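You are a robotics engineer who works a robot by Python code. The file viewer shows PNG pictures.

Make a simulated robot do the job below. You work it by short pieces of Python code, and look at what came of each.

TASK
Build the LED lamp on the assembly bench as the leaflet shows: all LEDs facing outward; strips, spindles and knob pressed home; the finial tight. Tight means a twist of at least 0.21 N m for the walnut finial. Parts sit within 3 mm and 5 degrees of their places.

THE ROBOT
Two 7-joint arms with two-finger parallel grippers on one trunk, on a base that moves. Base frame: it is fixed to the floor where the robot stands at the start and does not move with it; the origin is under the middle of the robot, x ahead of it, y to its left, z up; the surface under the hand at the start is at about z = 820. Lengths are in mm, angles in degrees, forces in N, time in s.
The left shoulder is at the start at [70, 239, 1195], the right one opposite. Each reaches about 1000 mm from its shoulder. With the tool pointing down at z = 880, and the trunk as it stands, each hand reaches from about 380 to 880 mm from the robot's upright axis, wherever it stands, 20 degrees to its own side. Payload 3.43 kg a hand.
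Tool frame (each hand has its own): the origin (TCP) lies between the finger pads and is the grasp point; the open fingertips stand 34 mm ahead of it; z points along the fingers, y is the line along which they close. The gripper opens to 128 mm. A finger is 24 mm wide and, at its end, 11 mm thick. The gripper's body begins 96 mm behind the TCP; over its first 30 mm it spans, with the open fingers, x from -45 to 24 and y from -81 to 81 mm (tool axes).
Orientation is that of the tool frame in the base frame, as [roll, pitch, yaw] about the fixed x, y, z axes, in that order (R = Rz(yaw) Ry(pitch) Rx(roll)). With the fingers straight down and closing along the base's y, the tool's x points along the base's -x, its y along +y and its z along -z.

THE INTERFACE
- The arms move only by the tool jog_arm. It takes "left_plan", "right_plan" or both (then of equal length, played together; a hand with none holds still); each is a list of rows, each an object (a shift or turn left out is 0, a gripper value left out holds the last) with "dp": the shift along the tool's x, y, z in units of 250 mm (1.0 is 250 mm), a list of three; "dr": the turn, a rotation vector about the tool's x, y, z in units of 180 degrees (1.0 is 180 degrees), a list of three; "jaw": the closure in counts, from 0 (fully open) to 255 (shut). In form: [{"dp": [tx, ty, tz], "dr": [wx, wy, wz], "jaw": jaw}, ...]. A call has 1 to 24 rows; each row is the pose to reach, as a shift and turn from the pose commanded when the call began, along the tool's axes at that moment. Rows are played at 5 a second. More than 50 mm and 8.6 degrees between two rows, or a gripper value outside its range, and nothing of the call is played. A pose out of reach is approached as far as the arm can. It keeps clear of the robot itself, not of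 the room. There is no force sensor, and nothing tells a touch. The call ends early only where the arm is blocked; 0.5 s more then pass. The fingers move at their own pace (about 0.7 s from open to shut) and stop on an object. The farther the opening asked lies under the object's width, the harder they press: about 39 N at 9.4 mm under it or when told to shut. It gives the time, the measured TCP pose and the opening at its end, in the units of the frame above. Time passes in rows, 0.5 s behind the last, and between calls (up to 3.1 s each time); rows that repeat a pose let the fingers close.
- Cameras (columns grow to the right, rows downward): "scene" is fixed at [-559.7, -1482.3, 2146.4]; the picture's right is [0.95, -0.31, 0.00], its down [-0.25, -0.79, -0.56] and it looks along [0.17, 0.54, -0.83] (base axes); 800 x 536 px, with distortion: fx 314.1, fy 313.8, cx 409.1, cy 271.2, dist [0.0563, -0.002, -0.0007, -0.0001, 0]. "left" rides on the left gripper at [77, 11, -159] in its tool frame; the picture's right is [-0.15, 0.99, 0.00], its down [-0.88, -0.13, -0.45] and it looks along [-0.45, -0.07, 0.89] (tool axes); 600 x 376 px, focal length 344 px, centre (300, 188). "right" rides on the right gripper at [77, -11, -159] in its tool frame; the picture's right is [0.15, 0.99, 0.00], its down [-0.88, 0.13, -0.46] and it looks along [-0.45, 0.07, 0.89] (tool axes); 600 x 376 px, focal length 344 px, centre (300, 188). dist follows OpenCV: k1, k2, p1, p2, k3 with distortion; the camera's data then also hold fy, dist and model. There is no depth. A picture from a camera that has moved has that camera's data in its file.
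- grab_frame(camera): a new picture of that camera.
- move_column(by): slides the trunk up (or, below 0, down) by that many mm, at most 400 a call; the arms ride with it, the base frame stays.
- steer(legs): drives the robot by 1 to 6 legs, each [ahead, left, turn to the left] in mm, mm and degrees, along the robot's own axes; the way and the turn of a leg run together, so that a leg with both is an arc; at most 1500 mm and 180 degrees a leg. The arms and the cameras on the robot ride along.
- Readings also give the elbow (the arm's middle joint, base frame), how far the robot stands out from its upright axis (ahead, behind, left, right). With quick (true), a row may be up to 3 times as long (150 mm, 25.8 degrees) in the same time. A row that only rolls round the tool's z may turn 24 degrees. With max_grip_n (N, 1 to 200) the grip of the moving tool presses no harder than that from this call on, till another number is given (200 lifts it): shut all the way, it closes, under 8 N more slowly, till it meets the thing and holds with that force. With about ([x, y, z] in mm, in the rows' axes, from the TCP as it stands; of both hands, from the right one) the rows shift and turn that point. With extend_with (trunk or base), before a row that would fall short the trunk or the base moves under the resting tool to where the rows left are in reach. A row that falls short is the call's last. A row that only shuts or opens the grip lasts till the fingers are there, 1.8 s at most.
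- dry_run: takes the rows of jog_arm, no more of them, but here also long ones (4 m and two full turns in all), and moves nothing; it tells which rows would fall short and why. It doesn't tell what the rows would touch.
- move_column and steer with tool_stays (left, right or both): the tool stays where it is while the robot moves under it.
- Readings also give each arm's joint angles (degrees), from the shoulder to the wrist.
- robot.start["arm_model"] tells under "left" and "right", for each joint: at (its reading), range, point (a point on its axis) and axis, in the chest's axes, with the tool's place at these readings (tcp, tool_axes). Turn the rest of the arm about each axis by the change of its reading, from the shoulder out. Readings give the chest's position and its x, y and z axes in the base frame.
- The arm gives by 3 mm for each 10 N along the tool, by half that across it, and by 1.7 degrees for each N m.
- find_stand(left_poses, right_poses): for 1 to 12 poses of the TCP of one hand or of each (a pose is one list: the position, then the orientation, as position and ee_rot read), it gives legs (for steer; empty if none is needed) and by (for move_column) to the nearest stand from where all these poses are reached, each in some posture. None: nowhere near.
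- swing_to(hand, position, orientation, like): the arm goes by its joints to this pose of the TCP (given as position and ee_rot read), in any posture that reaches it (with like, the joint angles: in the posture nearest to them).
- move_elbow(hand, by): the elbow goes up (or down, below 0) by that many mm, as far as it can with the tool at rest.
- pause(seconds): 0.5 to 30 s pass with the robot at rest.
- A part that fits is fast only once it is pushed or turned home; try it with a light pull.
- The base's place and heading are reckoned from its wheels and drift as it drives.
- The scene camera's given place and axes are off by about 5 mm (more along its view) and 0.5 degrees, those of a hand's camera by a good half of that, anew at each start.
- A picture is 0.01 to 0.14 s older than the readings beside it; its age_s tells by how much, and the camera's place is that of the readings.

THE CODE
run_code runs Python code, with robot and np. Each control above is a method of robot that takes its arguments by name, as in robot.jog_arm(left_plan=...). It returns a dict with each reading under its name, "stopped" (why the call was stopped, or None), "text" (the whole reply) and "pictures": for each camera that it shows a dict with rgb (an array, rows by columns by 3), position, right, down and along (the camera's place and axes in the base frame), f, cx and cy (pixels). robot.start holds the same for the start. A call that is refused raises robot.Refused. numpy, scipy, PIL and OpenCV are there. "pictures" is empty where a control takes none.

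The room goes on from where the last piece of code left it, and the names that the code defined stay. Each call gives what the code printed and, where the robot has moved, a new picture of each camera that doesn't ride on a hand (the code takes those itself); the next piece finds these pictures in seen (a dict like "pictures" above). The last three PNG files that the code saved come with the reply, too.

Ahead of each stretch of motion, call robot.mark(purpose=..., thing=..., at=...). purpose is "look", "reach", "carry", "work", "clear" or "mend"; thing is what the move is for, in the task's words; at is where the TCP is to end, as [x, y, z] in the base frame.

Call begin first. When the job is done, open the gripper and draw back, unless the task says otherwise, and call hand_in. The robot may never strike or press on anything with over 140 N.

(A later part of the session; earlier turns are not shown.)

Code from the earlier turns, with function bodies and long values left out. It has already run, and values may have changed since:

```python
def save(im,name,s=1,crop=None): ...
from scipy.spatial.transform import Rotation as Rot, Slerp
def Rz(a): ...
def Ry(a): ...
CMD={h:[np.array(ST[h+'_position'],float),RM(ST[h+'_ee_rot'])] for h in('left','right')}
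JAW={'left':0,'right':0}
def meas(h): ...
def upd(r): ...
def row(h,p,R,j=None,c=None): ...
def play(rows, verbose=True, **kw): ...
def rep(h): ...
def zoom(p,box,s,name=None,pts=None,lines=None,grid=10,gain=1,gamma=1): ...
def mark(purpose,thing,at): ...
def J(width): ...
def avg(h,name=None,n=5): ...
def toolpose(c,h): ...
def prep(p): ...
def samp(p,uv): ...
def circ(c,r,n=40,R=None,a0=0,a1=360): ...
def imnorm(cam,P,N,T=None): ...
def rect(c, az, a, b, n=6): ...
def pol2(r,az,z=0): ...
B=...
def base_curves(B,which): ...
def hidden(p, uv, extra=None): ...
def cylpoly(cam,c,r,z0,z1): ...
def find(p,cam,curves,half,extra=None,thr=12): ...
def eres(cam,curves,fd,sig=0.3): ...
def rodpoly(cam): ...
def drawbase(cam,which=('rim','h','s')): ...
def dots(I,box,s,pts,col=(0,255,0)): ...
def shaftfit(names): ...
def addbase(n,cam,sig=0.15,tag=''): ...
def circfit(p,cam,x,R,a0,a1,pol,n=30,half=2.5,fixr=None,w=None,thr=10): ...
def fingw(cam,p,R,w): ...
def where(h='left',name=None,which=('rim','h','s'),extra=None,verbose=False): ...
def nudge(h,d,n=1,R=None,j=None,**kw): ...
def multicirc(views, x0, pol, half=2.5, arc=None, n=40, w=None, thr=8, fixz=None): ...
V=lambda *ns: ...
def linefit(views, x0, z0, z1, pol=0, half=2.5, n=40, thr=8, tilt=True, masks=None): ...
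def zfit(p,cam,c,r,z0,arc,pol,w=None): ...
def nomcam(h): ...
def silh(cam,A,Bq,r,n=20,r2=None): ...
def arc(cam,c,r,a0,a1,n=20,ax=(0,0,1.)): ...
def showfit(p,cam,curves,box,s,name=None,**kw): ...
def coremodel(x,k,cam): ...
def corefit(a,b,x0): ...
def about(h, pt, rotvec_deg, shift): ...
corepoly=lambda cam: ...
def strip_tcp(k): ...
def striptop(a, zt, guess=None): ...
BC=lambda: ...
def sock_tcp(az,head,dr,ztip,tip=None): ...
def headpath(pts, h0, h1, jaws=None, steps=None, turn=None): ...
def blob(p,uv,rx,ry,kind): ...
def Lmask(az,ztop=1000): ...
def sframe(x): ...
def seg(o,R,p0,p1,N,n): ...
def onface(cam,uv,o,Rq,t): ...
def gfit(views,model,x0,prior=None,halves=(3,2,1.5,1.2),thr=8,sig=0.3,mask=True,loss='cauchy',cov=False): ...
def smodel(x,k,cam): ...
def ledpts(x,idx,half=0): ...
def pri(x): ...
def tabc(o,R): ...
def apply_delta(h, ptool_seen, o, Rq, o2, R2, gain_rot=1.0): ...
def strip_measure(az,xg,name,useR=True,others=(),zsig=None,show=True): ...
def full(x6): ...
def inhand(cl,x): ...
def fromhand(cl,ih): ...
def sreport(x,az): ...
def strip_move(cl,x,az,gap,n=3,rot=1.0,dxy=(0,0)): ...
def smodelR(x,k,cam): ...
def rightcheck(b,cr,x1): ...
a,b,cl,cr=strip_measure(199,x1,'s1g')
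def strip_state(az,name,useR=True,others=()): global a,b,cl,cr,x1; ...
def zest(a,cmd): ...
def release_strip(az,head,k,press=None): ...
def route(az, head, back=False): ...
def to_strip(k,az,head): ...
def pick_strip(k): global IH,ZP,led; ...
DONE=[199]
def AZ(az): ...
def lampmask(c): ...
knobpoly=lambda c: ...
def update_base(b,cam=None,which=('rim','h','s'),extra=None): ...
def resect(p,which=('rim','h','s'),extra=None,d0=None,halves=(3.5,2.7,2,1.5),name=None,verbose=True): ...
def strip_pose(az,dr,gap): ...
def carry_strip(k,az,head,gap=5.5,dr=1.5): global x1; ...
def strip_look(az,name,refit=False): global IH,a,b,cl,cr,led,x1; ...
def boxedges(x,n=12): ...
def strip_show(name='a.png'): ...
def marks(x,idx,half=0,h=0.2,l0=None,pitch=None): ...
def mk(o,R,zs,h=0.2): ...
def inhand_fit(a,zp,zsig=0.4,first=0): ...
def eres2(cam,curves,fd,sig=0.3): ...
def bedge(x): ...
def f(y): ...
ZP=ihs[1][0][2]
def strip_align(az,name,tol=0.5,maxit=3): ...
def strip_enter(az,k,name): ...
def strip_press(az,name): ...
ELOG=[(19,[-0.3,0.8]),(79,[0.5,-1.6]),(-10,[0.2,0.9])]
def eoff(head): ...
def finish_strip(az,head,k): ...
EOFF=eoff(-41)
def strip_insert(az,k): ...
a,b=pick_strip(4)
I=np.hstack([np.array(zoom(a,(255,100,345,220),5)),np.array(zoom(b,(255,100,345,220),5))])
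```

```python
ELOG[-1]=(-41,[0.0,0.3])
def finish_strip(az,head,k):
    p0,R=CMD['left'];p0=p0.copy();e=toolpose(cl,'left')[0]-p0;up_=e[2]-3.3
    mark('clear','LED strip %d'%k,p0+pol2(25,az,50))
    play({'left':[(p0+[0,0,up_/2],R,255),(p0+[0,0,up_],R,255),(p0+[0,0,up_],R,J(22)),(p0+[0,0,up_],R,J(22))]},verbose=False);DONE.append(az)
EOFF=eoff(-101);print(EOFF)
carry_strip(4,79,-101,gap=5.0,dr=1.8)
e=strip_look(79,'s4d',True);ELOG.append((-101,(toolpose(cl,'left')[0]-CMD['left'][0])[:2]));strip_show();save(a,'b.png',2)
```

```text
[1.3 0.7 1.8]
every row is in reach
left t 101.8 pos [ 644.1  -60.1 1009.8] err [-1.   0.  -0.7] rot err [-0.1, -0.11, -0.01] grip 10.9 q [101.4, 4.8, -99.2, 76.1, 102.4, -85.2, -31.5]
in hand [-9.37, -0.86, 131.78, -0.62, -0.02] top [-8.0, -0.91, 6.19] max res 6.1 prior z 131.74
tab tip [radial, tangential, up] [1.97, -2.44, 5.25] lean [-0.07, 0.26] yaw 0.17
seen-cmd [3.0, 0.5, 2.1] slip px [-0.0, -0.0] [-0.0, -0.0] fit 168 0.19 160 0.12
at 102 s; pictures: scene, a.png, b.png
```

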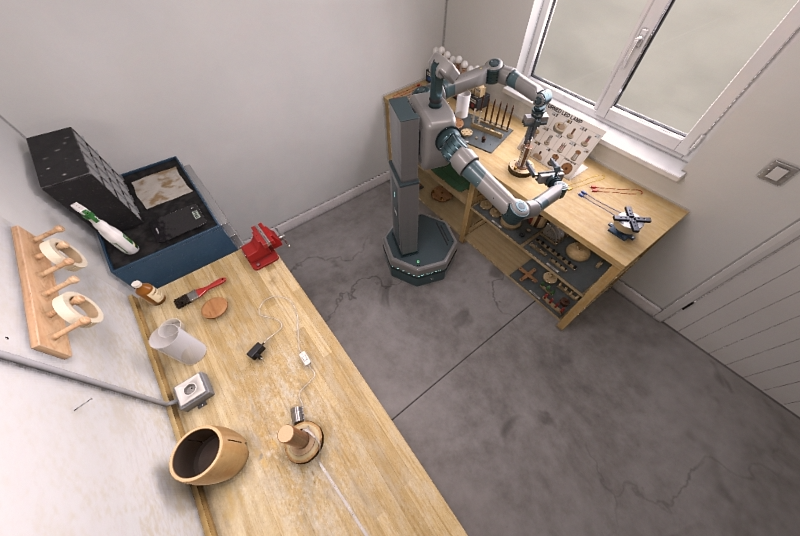

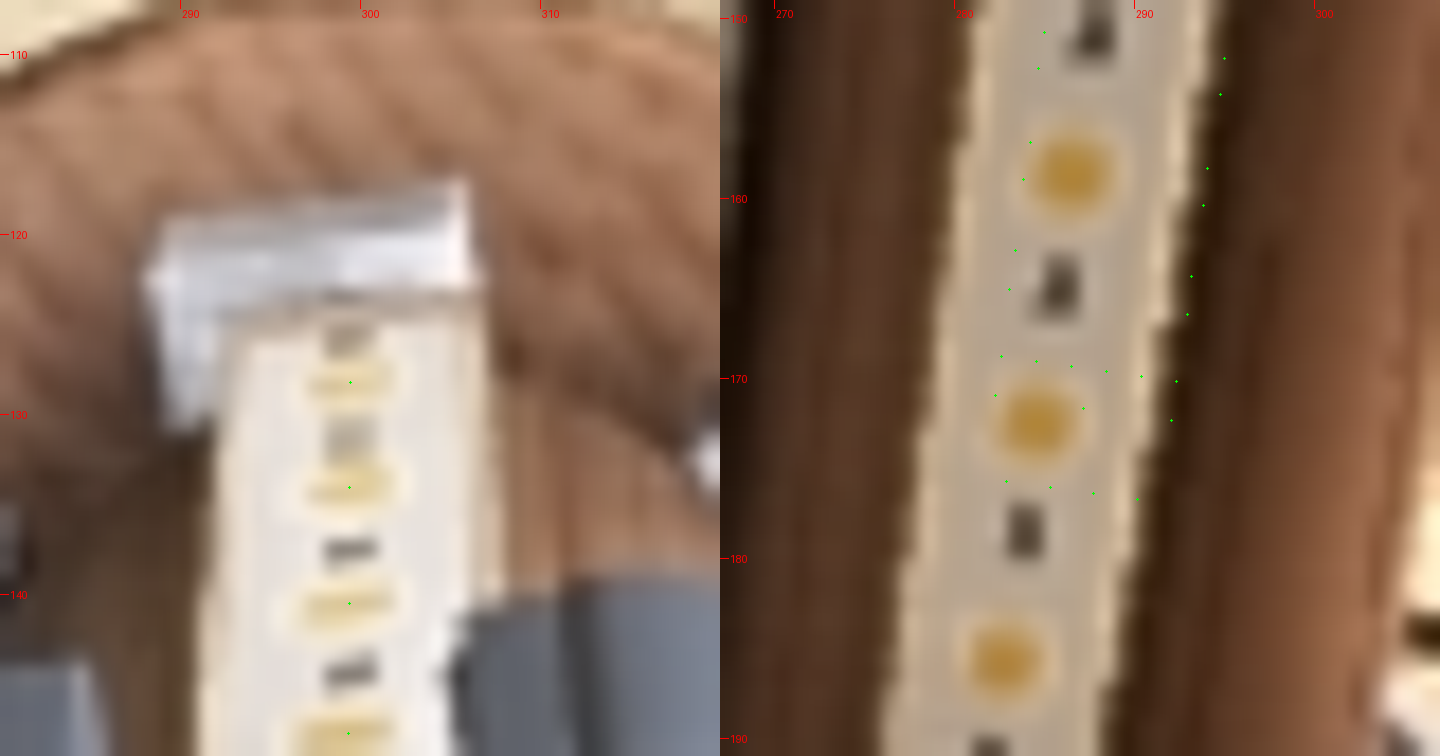

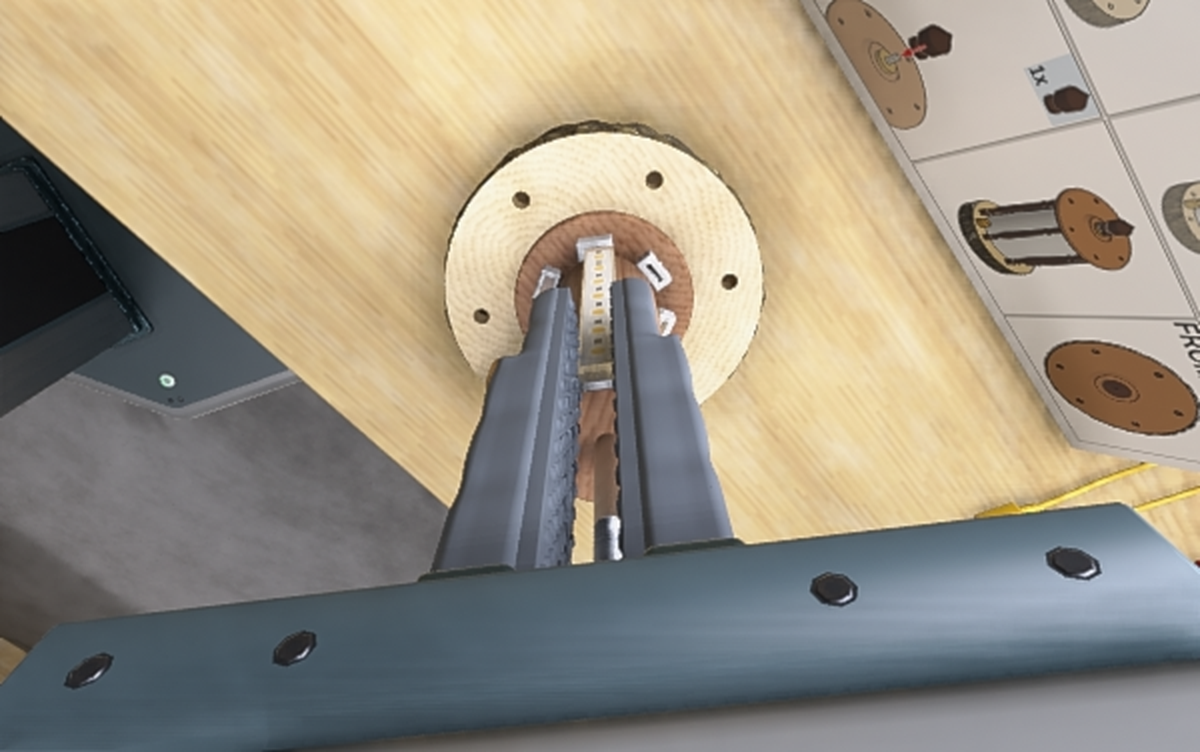

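```python
e=strip_insert(79,4)
```

```text
tab tip [radial, tangential, up] [1.97, -2.44, 5.25] lean [-0.07, 0.26] yaw 0.17
tab tip [radial, tangential, up] [0.72, 0.97, 1.24] lean [-0.21, 0.23] yaw 0.28
seen-cmd [2.1, 1.0, 1.4] slip px [0.03, -0.0] [0.01, -0.01] fit 177 0.16 162 0.12
tab tip [radial, tangential, up] [0.51, 0.37, 1.21] lean [-0.21, 0.09] yaw 0.24
seen-cmd [2.2, 1.5, 2.1] slip px [0.04, 0.01] [-0.02, -0.01] fit 176 0.17 159 0.12
tab tip [radial, tangential, up] [0.51, 0.37, 1.21] lean [-0.21, 0.09] yaw 0.24
tab tip [radial, tangential, up] [0.22, -0.13, -4.06] lean [0.02, 0.03] yaw 0.23
seen-cmd [2.6, 2.2, 2.5] slip px [0.06, 0.0] [-0.01, 0.01] fit 173 0.17 160 0.14
tab tip [radial, tangential, up] [0.22, -0.13, -4.06] lean [0.02, 0.03] yaw 0.23
tab tip [radial, tangential, up] [-0.0, 0.05, -7.65] lean [-0.21, 0.12] yaw 0.29
seen-cmd [2.0, 1.6, 10.8] slip px [0.02, -0.02] [-0.01, -0.01] fit 169 0.16 162 0.12
at 106 s; pictures: scene, a.png
```

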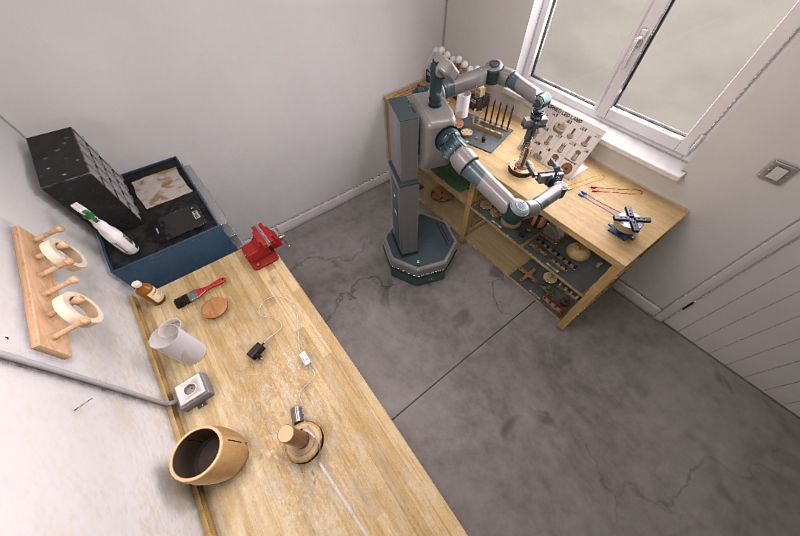

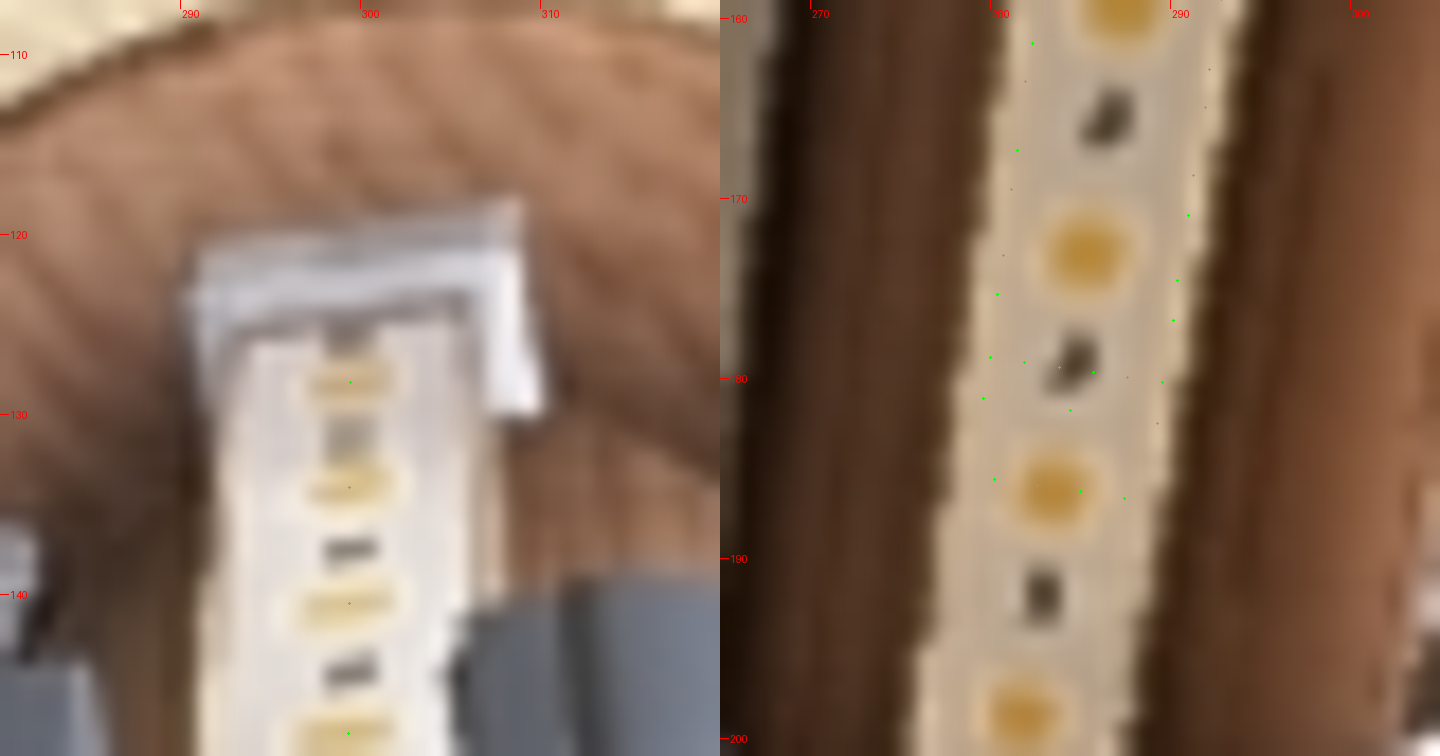

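```python
ELOG[-1]=(-101,[2.5,1.2])
finish_strip(79,-101,4)
to_strip(5,79,-101)
b=avg('right','Rs4k',3);update_base(b);save(b,'b.png',2)
a,b=pick_strip(5)
IH,led=inhand_fit(b,ZP,first=1)
I=np.hstack([np.array(zoom(a,(255,100,345,220),5)),np.array(zoom(b,(255,100,345,220),5))]);save(I,'a.png')
```

```text
left t 111.4 pos [ 552.3  385.5 1007. ] err [0.4 0.3 0.1] rot err [-0.06, 0.08, 0.0] grip 23.7 q [116.2, 60.7, -117.4, 109.3, 100.4, -81.9, 80.1]
base [637.94, -97.44, 198.57] moved [0.18, -0.17, -0.05] med 0.13
top in tool [-6.9 -1.6 47. ] (np.float64(298.58443908323284), np.float64(162.15802171290713)) [ 4  6 15  6 54]
left t 113.3 pos [553.7 386.1 966.2] err [1.5 1.5 1.3] rot err [-0.03, 0.22, -0.1] grip 10.8 q [111.8, 60.4, -118.1, 109.3, 97.1, -78.3, 80.9]
in hand [-7.8, -0.31, 131.81, -0.76, -0.4] top [-6.14, -1.17, 6.23] max res 4.4 prior z 131.79
at 113 s; pictures: scene, b.png, a.png
```

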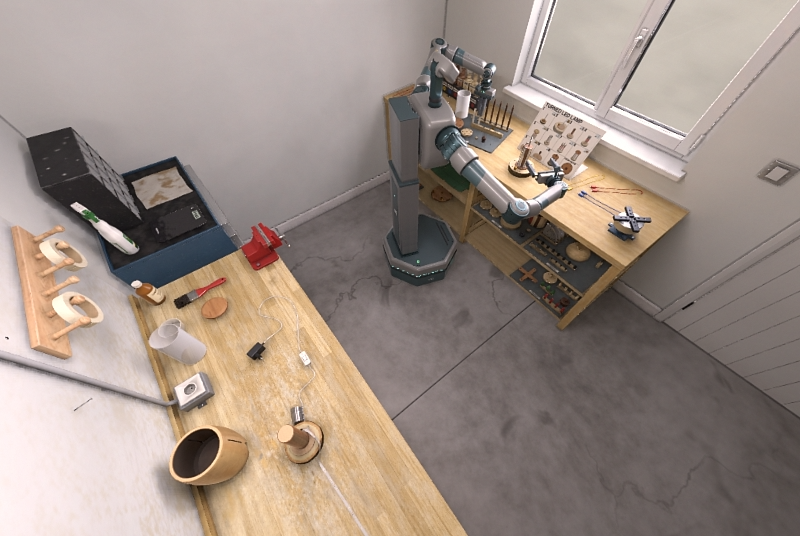

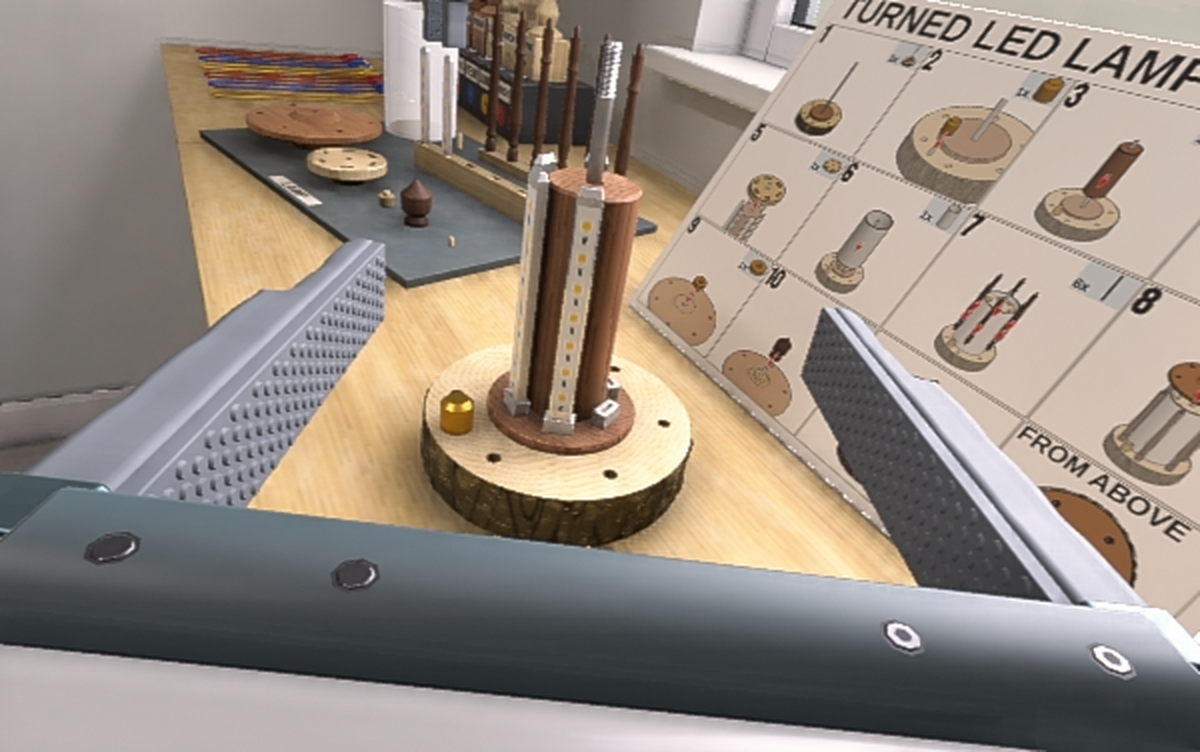

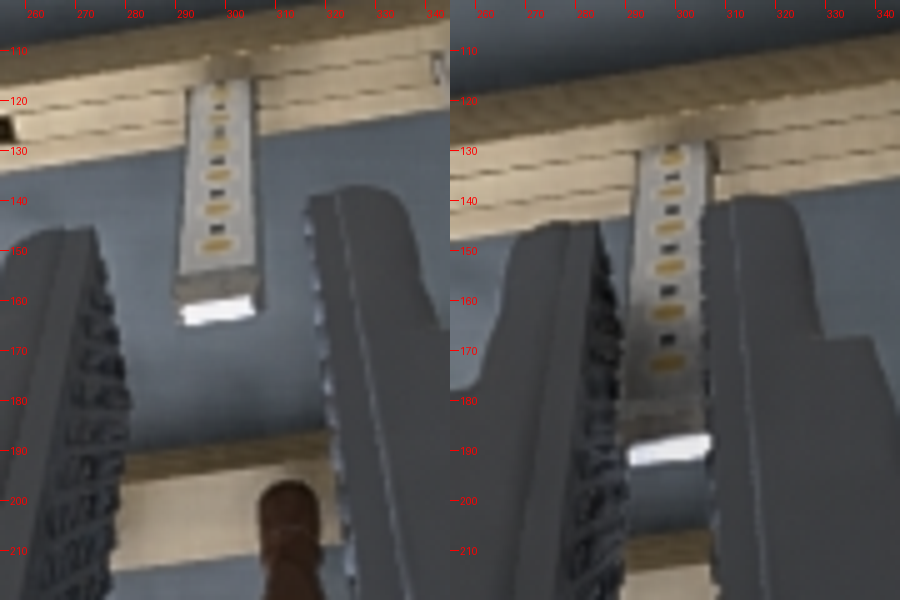

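```python
def strip_pose(az,dr,gap,lean=0.25):
    R=Rz(AZ(az))@Ry(lean)@IH[1].T;return BC()+pol2(B['Rs']+dr,AZ(az),B['zs']+gap)-R@(IH[0]-8*IH[1][:,2])-EOFF,R
EOFF=eoff(-161);print(EOFF)
carry_strip(5,19,-161,gap=5.0,dr=2.0)
e=strip_look(19,'s5d',True);ELOG.append((-161,(toolpose(cl,'left')[0]-CMD['left'][0])[:2]));strip_show();save(a,'b.png',2)
```

```text
[ 2.5 -0.3  1.8]
left hand would fall short: row 14, 15, 16, 17 (row 14: joint 3, 7 at its end (1 is at the shoulder); short by 9.0 mm and 77.0 degrees; another posture of the arm reaches the last pose; with extend_with the robot looks for a place from which the rows are in reach)
Traceback (most recent call last):
  File "code66", line 5, in <module>
    carry_strip(5,19,-161,gap=5.0,dr=2.0)
    ~~~~~~~~~~~^^^^^^^^^^^^^^^^^^^^^^^^^^
  File "code53", line 14, in carry_strip
    assert 'every row is in reach' in t
           ^^^^^^^^^^^^^^^^^^^^^^^^^^^^
AssertionError
at 113 s; pictures: scene
```

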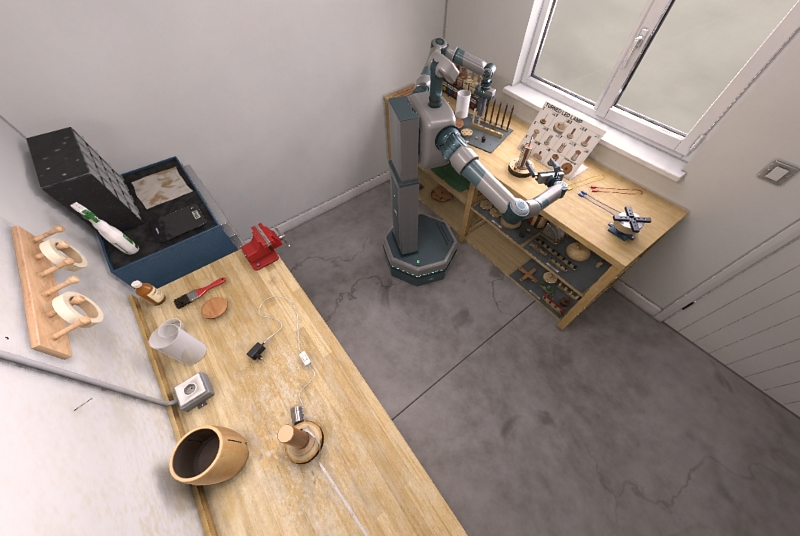

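```python
def unwrap(rows):
    prev=np.zeros(3)
    for r in rows:
        v=np.array(r['dr']);n=np.linalg.norm(v)
        if n>1e-6:
            c=[v/n*(n+2*k) for k in(-2,-1,0,1)];v=min(c,key=lambda u:np.linalg.norm(u-prev))
        r['dr']=list(map(float,v));prev=v
    return rows
def dry(h,poses):
    return robot.dry_run(**{h+'_plan':unwrap([row(h,np.array(p,float),R) for p,R in poses])})['text']
def play(rows,verbose=True,**kw):
    n=max(len(v) for v in rows.values())
    rows={h:list(v)+[v[-1]]*(n-len(v)) for h,v in rows.items()}
    def turn(v,i,j,R0_):
        Rs=[R0_]+[x[1] for x in v[i:j]];return sum(np.degrees(Rot.from_matrix(Rs[k].T@Rs[k+1]).magnitude()) for k in range(len(Rs)-1))
    nch=int(np.ceil(n/24))
    while True:
        sz=int(np.ceil(n/nch))
        if all(turn(v,i,i+sz,v[i-1][1] if i else CMD[h][1])<176 for h,v in rows.items() for i in range(0,n,sz)): break
        nch+=1
    for i in range(0,n,sz):
        args={h+'_plan':[row(h,p,R,j) for p,R,j in v[i:i+sz]] for h,v in rows.items()}
        r=robot.jog_arm(**args,**kw);upd(r)
        for h,v in rows.items():
            p,R,j=v[i:i+sz][-1];CMD[h]=[p.copy(),R.copy()];JAW[h]=j
        if r['stopped']:
            print('STOPPED',r['stopped']);print(r['text'])
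            for h in rows: CMD[h]=list(meas(h))
            raise RuntimeError('stopped')
    if verbose:
        for h in rows: rep(h)
    return r
carry_strip(5,19,-161,gap=5.0,dr=2.0)
e=strip_look(19,'s5d',True);ELOG.append((-161,(toolpose(cl,'left')[0]-CMD['left'][0])[:2]));strip_show();save(a,'b.png',2)
```

```text
every row is in reach
left t 120.7 pos [ 671.2  -87.2 1008.5] err [-0.5 -1.  -2. ] rot err [-0.19, -0.05, 0.14] grip 10.6 q [98.8, -0.2, -96.2, 65.7, 99.9, -88.0, -96.2]
in hand [-8.02, -0.86, 131.8, -0.86, -0.1] top [-6.13, -1.08, 6.22] max res 10.6 prior z 131.79
tab tip [radial, tangential, up] [2.41, -1.41, 3.78] lean [0.43, -0.12] yaw 0.11
seen-cmd [3.7, -1.5, 0.6] slip px [0.0, -0.0] [-0.0, 0.0] fit 169 0.17 161 0.13
at 121 s; pictures: scene, a.png, b.png
```

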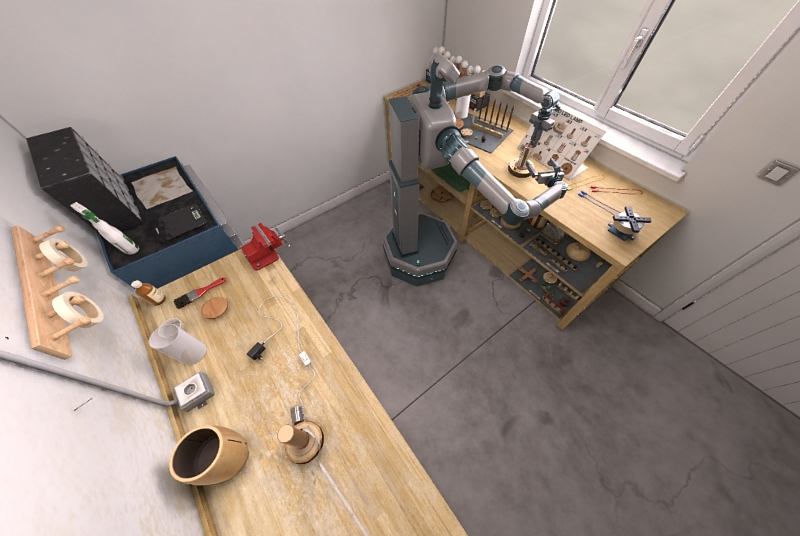

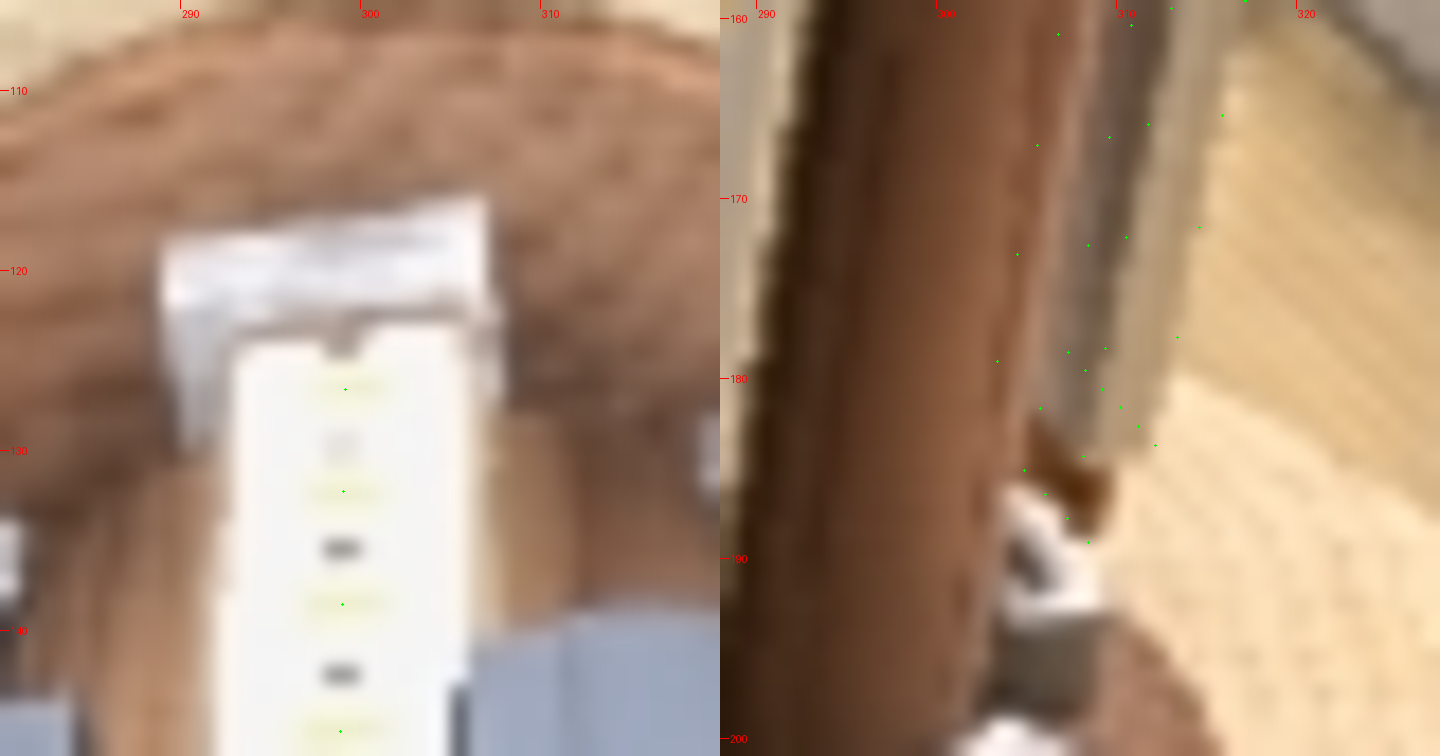

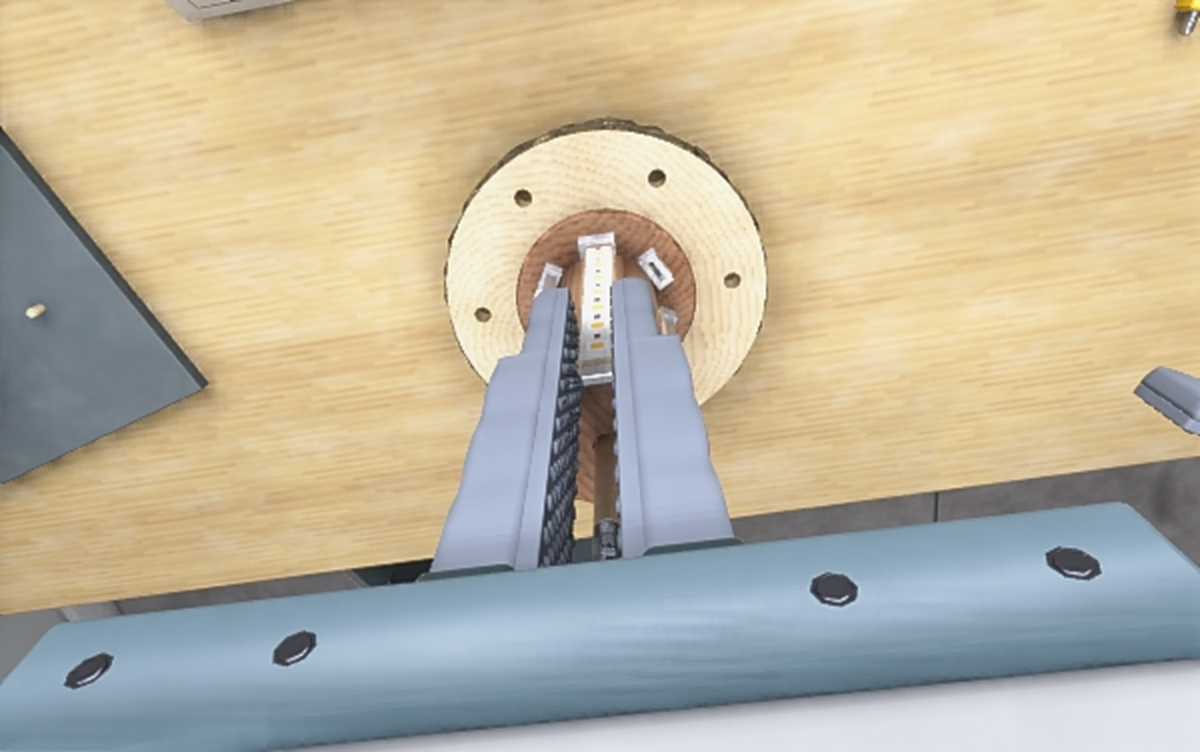

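```python
e=strip_insert(19,5)
```

```text
tab tip [radial, tangential, up] [2.41, -1.41, 3.78] lean [0.43, -0.12] yaw 0.11
tab tip [radial, tangential, up] [0.0, 0.07, 3.82] lean [-0.23, 0.08] yaw 0.19
seen-cmd [2.1, -1.5, 2.5] slip px [0.02, 0.0] [-0.0, 0.0] fit 176 0.19 153 0.12
tab tip [radial, tangential, up] [0.18, 0.4, 2.09] lean [0.06, -0.01] yaw 0.12
seen-cmd [2.8, -1.0, 2.5] slip px [-0.04, 0.01] [-0.0, -0.01] fit 174 0.18 153 0.13
tab tip [radial, tangential, up] [0.18, 0.4, 2.09] lean [0.06, -0.01] yaw 0.12
tab tip [radial, tangential, up] [-0.27, -0.14, -5.6] lean [0.34, -0.15] yaw 0.16
seen-cmd [3.4, -1.4, 1.4] slip px [-0.04, -0.05] [-0.01, 0.0] fit 171 0.18 150 0.14
tab tip [radial, tangential, up] [-0.27, -0.14, -5.6] lean [0.34, -0.15] yaw 0.16
tab tip [radial, tangential, up] [-0.02, 0.17, -7.33] lean [0.26, 0.11] yaw 0.15
seen-cmd [3.7, -0.5, 10.0] slip px [0.01, -0.04] [-0.02, 0.0] fit 174 0.16 149 0.12
at 124 s; pictures: scene, a.png
```

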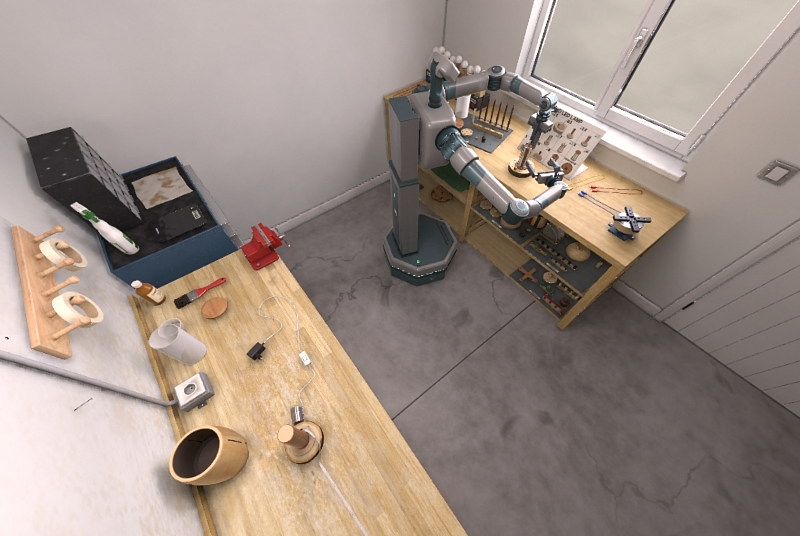

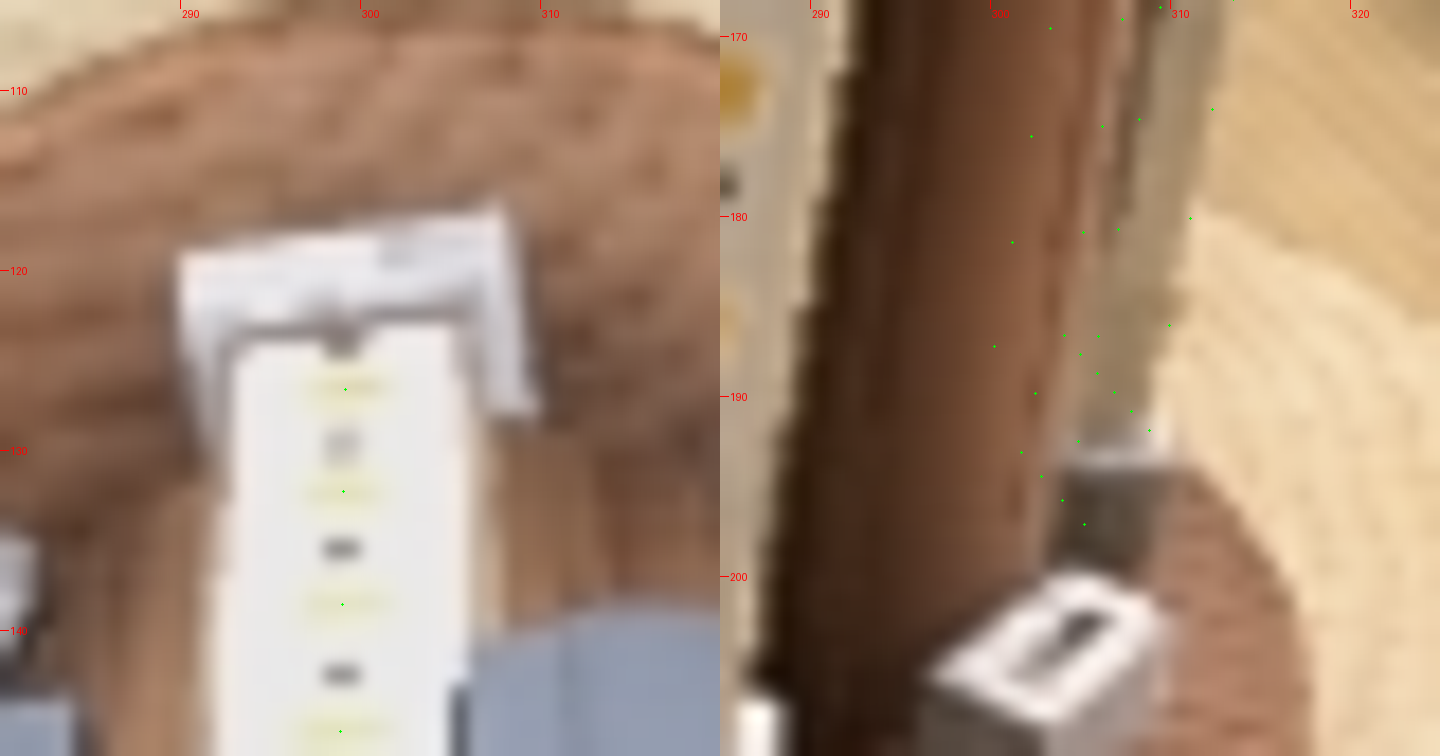

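```python
ELOG[-1]=(-161,[3.1,-1.3])
finish_strip(19,-161,5)
to_strip(6,19,-161)
b=avg('right','Rs5k',3);update_base(b);save(b,'b.png',2)
XOFF=7.4
a,b=pick_strip(6)
IH,led=inhand_fit(b,ZP,first=1)
I=np.hstack([np.array(zoom(a,(255,100,345,220),5)),np.array(zoom(b,(255,100,345,220),5))]);save(I,'a.png');save(a,'c.png',2)
```

```text
left t 132.6 pos [ 524.   422.5 1007.4] err [-1.7  0.7  0.6] rot err [0.2, -0.11, -0.3] grip 23.8 q [116.5, 67.2, -116.3, 111.9, 98.3, -84.7, 77.3]
base [637.88, -97.6, 198.56] moved [-0.06, -0.16, -0.0] med 0.12
top in tool [-6.4 -2.6 47. ] (np.float64(296.87293144208036), np.float64(161.61406619385343)) [ 3  6 14  6 57]
left t 134.0 pos [524.5 421.1 964.6] err [-1.4  1.2 -0.2] rot err [0.28, -0.05, -0.3] grip 10.7 q [111.9, 67.1, -117.1, 112.5, 94.9, -80.6, 78.2]
in hand [-9.25, -0.77, 131.29, -0.52, -0.13] top [-8.1, -1.05, 5.7] max res 3.9 prior z 131.28
at 134 s; pictures: scene, b.png, a.png, c.png
```

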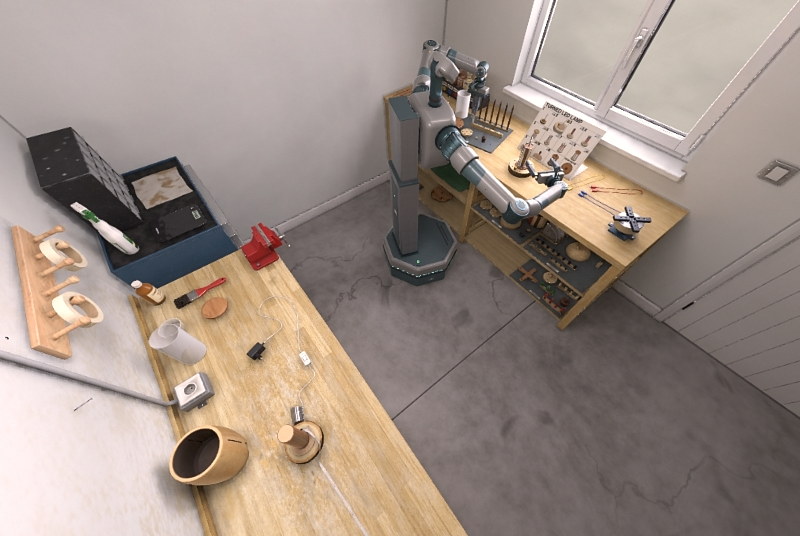

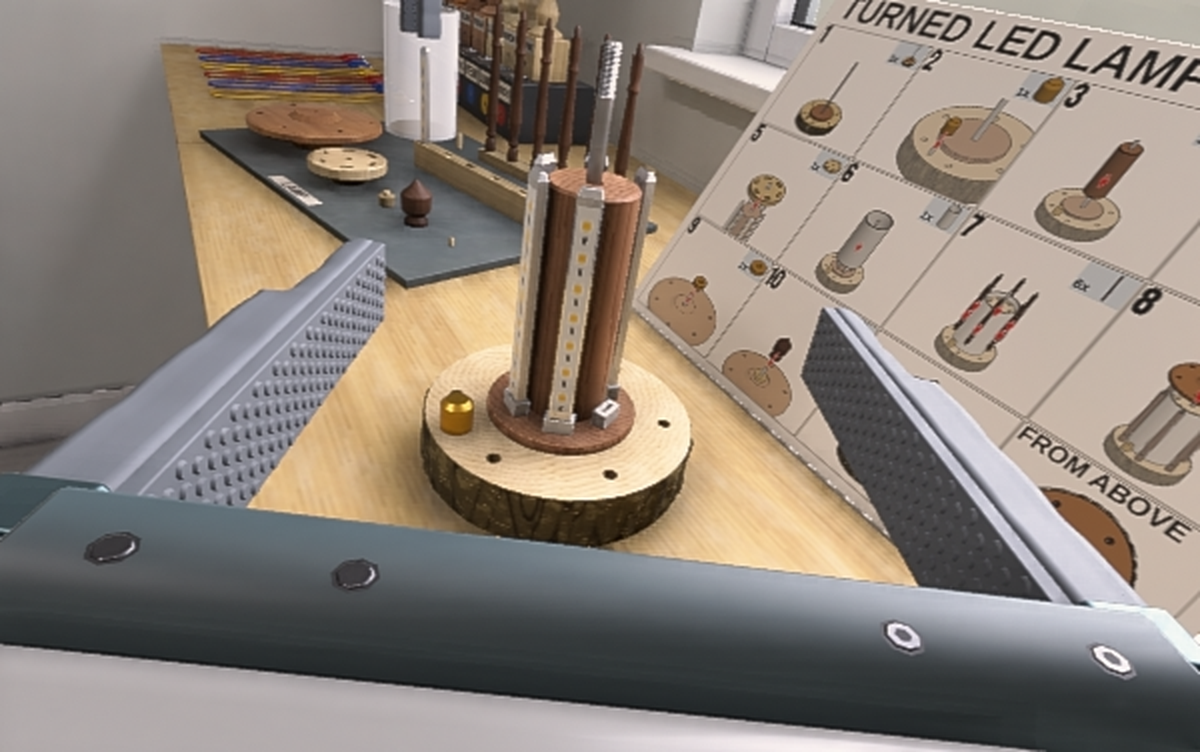

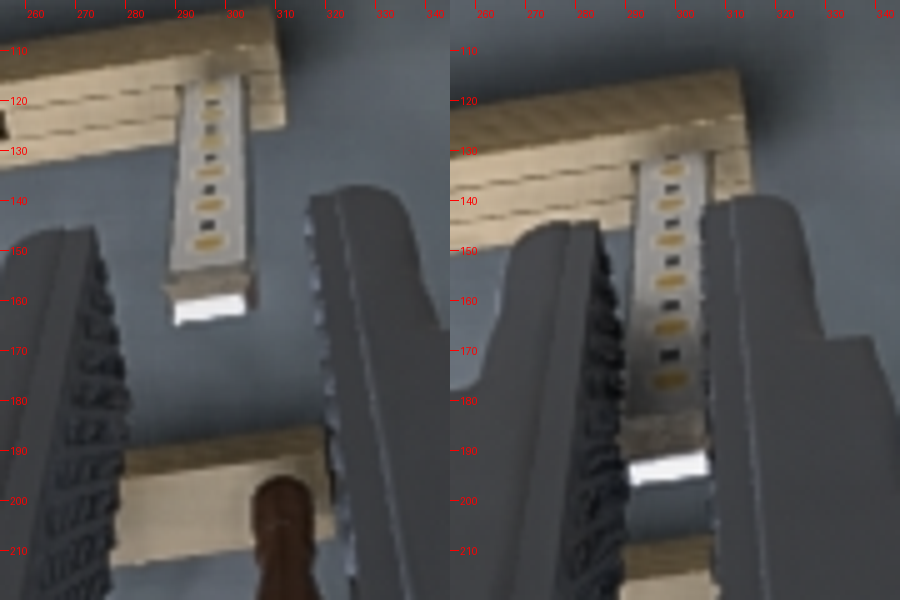

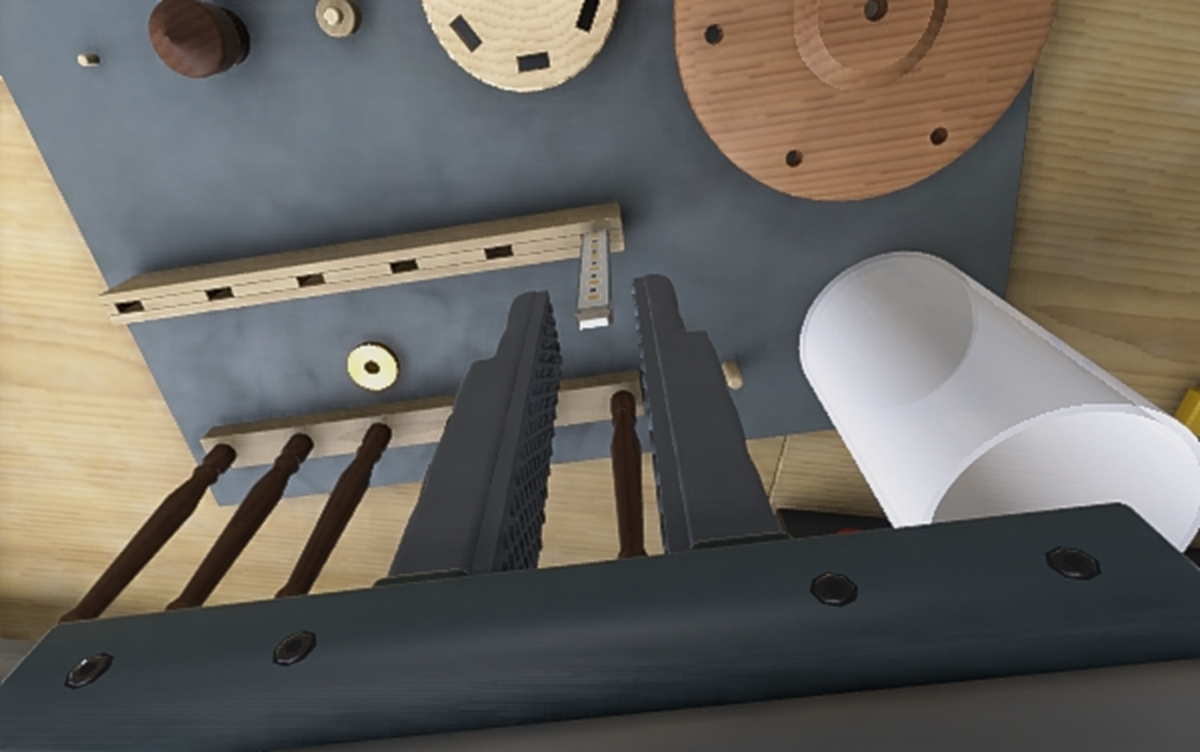

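```python
EOFF=eoff(-221);print(EOFF)
carry_strip(6,319,-221,gap=5.0,dr=2.0)
e=strip_look(319,'s6d',True);ELOG.append((-221,(toolpose(cl,'left')[0]-CMD['left'][0])[:2]));strip_show();save(a,'b.png',2)
```

```text
[ 1.7 -1.9  1.8]
every row is in reach
left t 143.5 pos [ 664.1 -122.9 1011.6] err [-1.3 -0.   1.7] rot err [-0.04, -0.0, 0.04] grip 10.6 q [97.5, -4.3, -93.5, 62.0, 98.0, -89.5, -155.3]
in hand [-9.75, -0.61, 131.3, -0.75, -0.23] top [-8.1, -1.11, 5.71] max res 37.3 prior z 131.28
tab tip [radial, tangential, up] [1.79, -0.51, 5.74] lean [0.52, -0.03] yaw 0.07
seen-cmd [1.5, -2.6, 2.5] slip px [0.0, -0.0] [-0.0, -0.0] fit 149 0.18 148 0.14
at 144 s; pictures: scene, a.png, b.png
```

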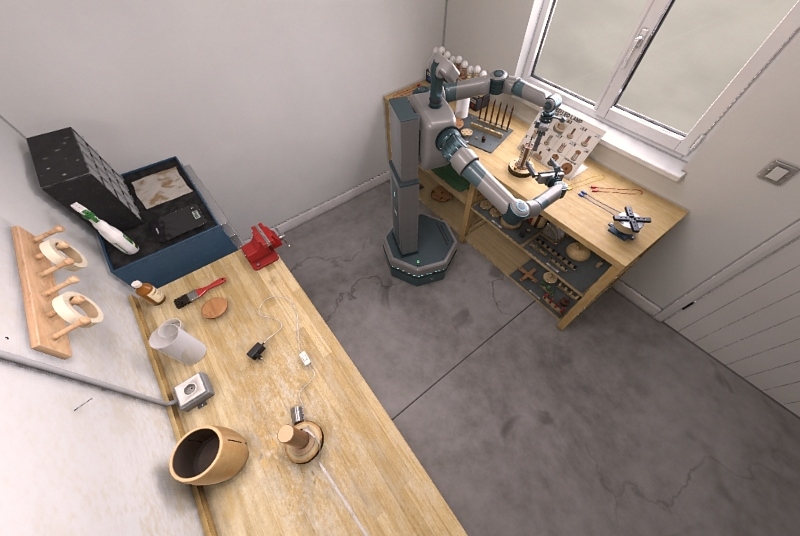

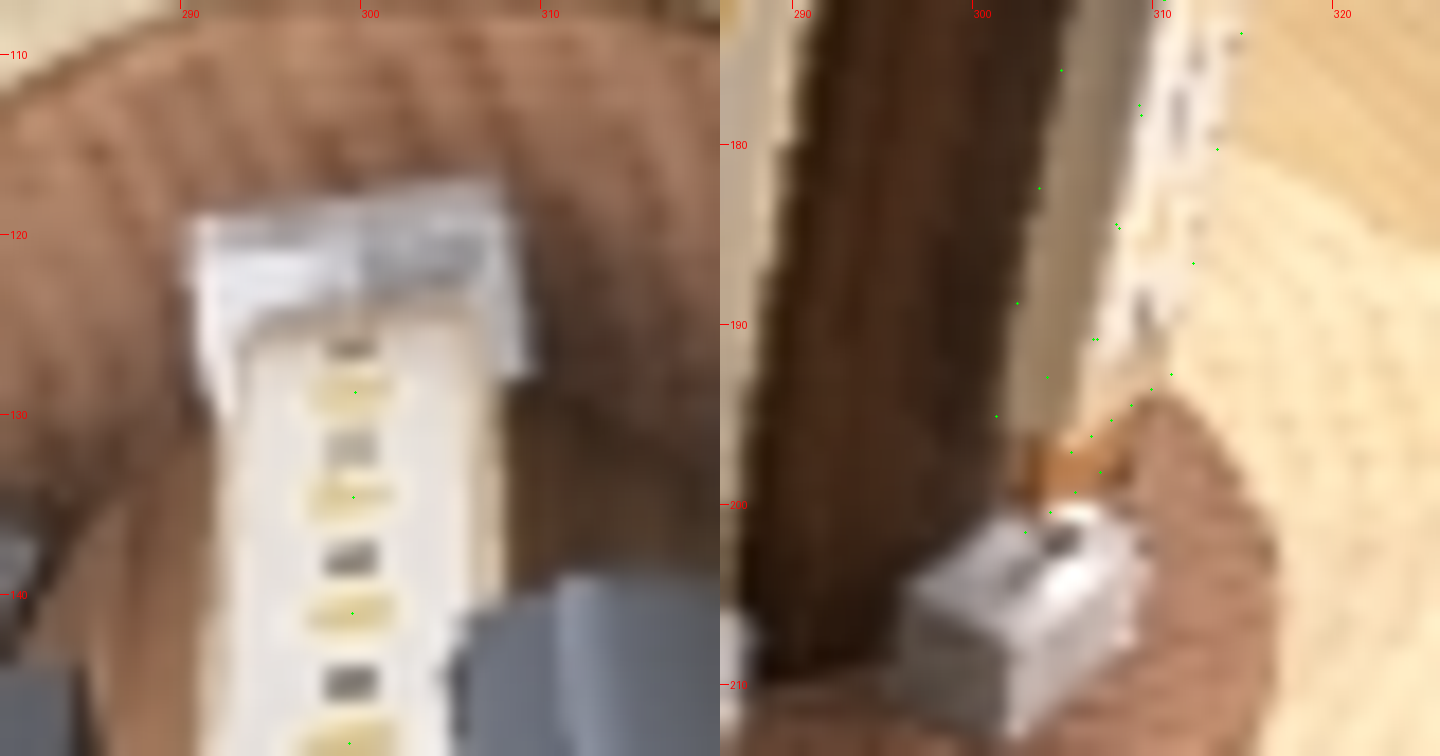

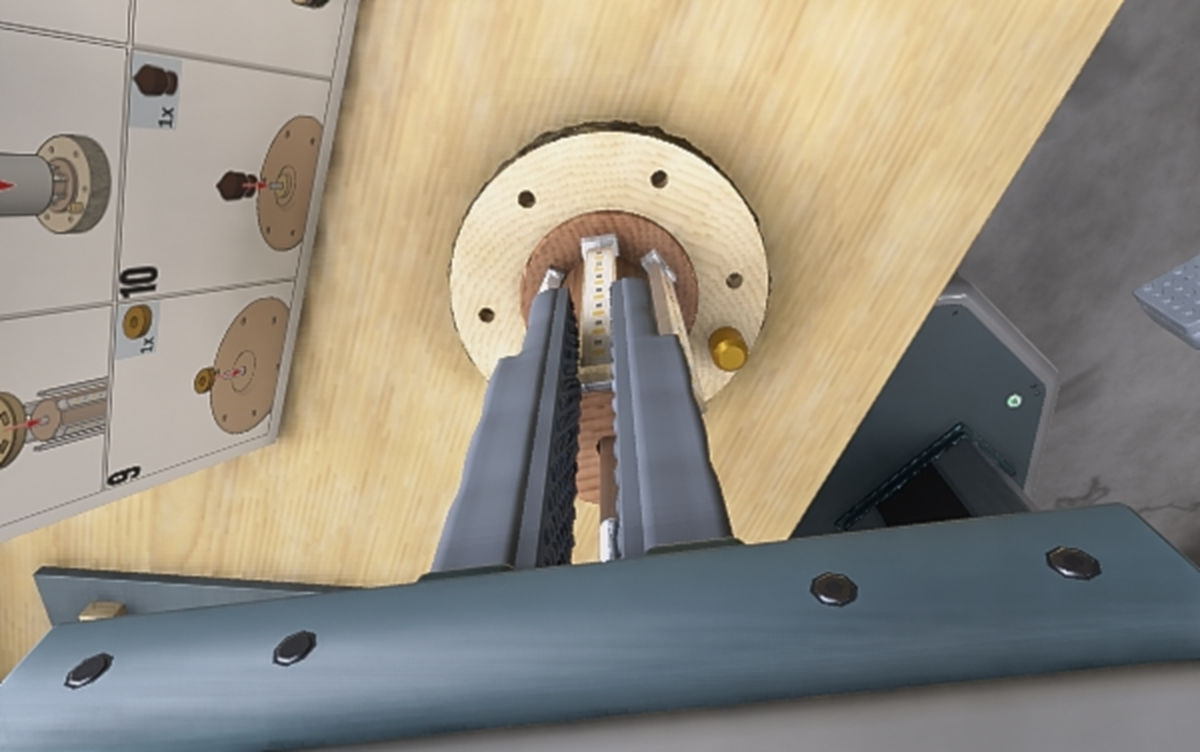

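```python
e=strip_insert(319,6)
```

```text
tab tip [radial, tangential, up] [1.79, -0.51, 5.74] lean [0.52, -0.03] yaw 0.07
tab tip [radial, tangential, up] [0.83, 0.2, 1.83] lean [0.48, 0.06] yaw 0.09
seen-cmd [2.4, -2.8, 2.4] slip px [-0.02, 0.0] [0.04, -0.01] fit 148 0.15 149 0.13
tab tip [radial, tangential, up] [-0.27, -0.05, 0.66] lean [0.48, 0.11] yaw 0.1
seen-cmd [2.2, -2.6, 2.5] slip px [-0.02, 0.01] [0.01, -0.01] fit 149 0.18 145 0.14
tab tip [radial, tangential, up] [-0.27, -0.05, 0.66] lean [0.48, 0.11] yaw 0.1
tab tip [radial, tangential, up] [-0.18, -0.44, -4.67] lean [0.5, 0.07] yaw 0.06
seen-cmd [1.8, -2.9, 2.4] slip px [-0.05, 0.02] [-0.06, -0.01] fit 150 0.17 139 0.14
tab tip [radial, tangential, up] [-0.18, -0.44, -4.67] lean [0.5, 0.07] yaw 0.06
tab tip [radial, tangential, up] [0.07, -0.15, -7.43] lean [0.27, 0.13] yaw 0.1
seen-cmd [2.4, -2.8, 10.9] slip px [-0.03, 0.01] [-0.0, 0.0] fit 147 0.18 141 0.09
at 147 s; pictures: scene, a.png
```

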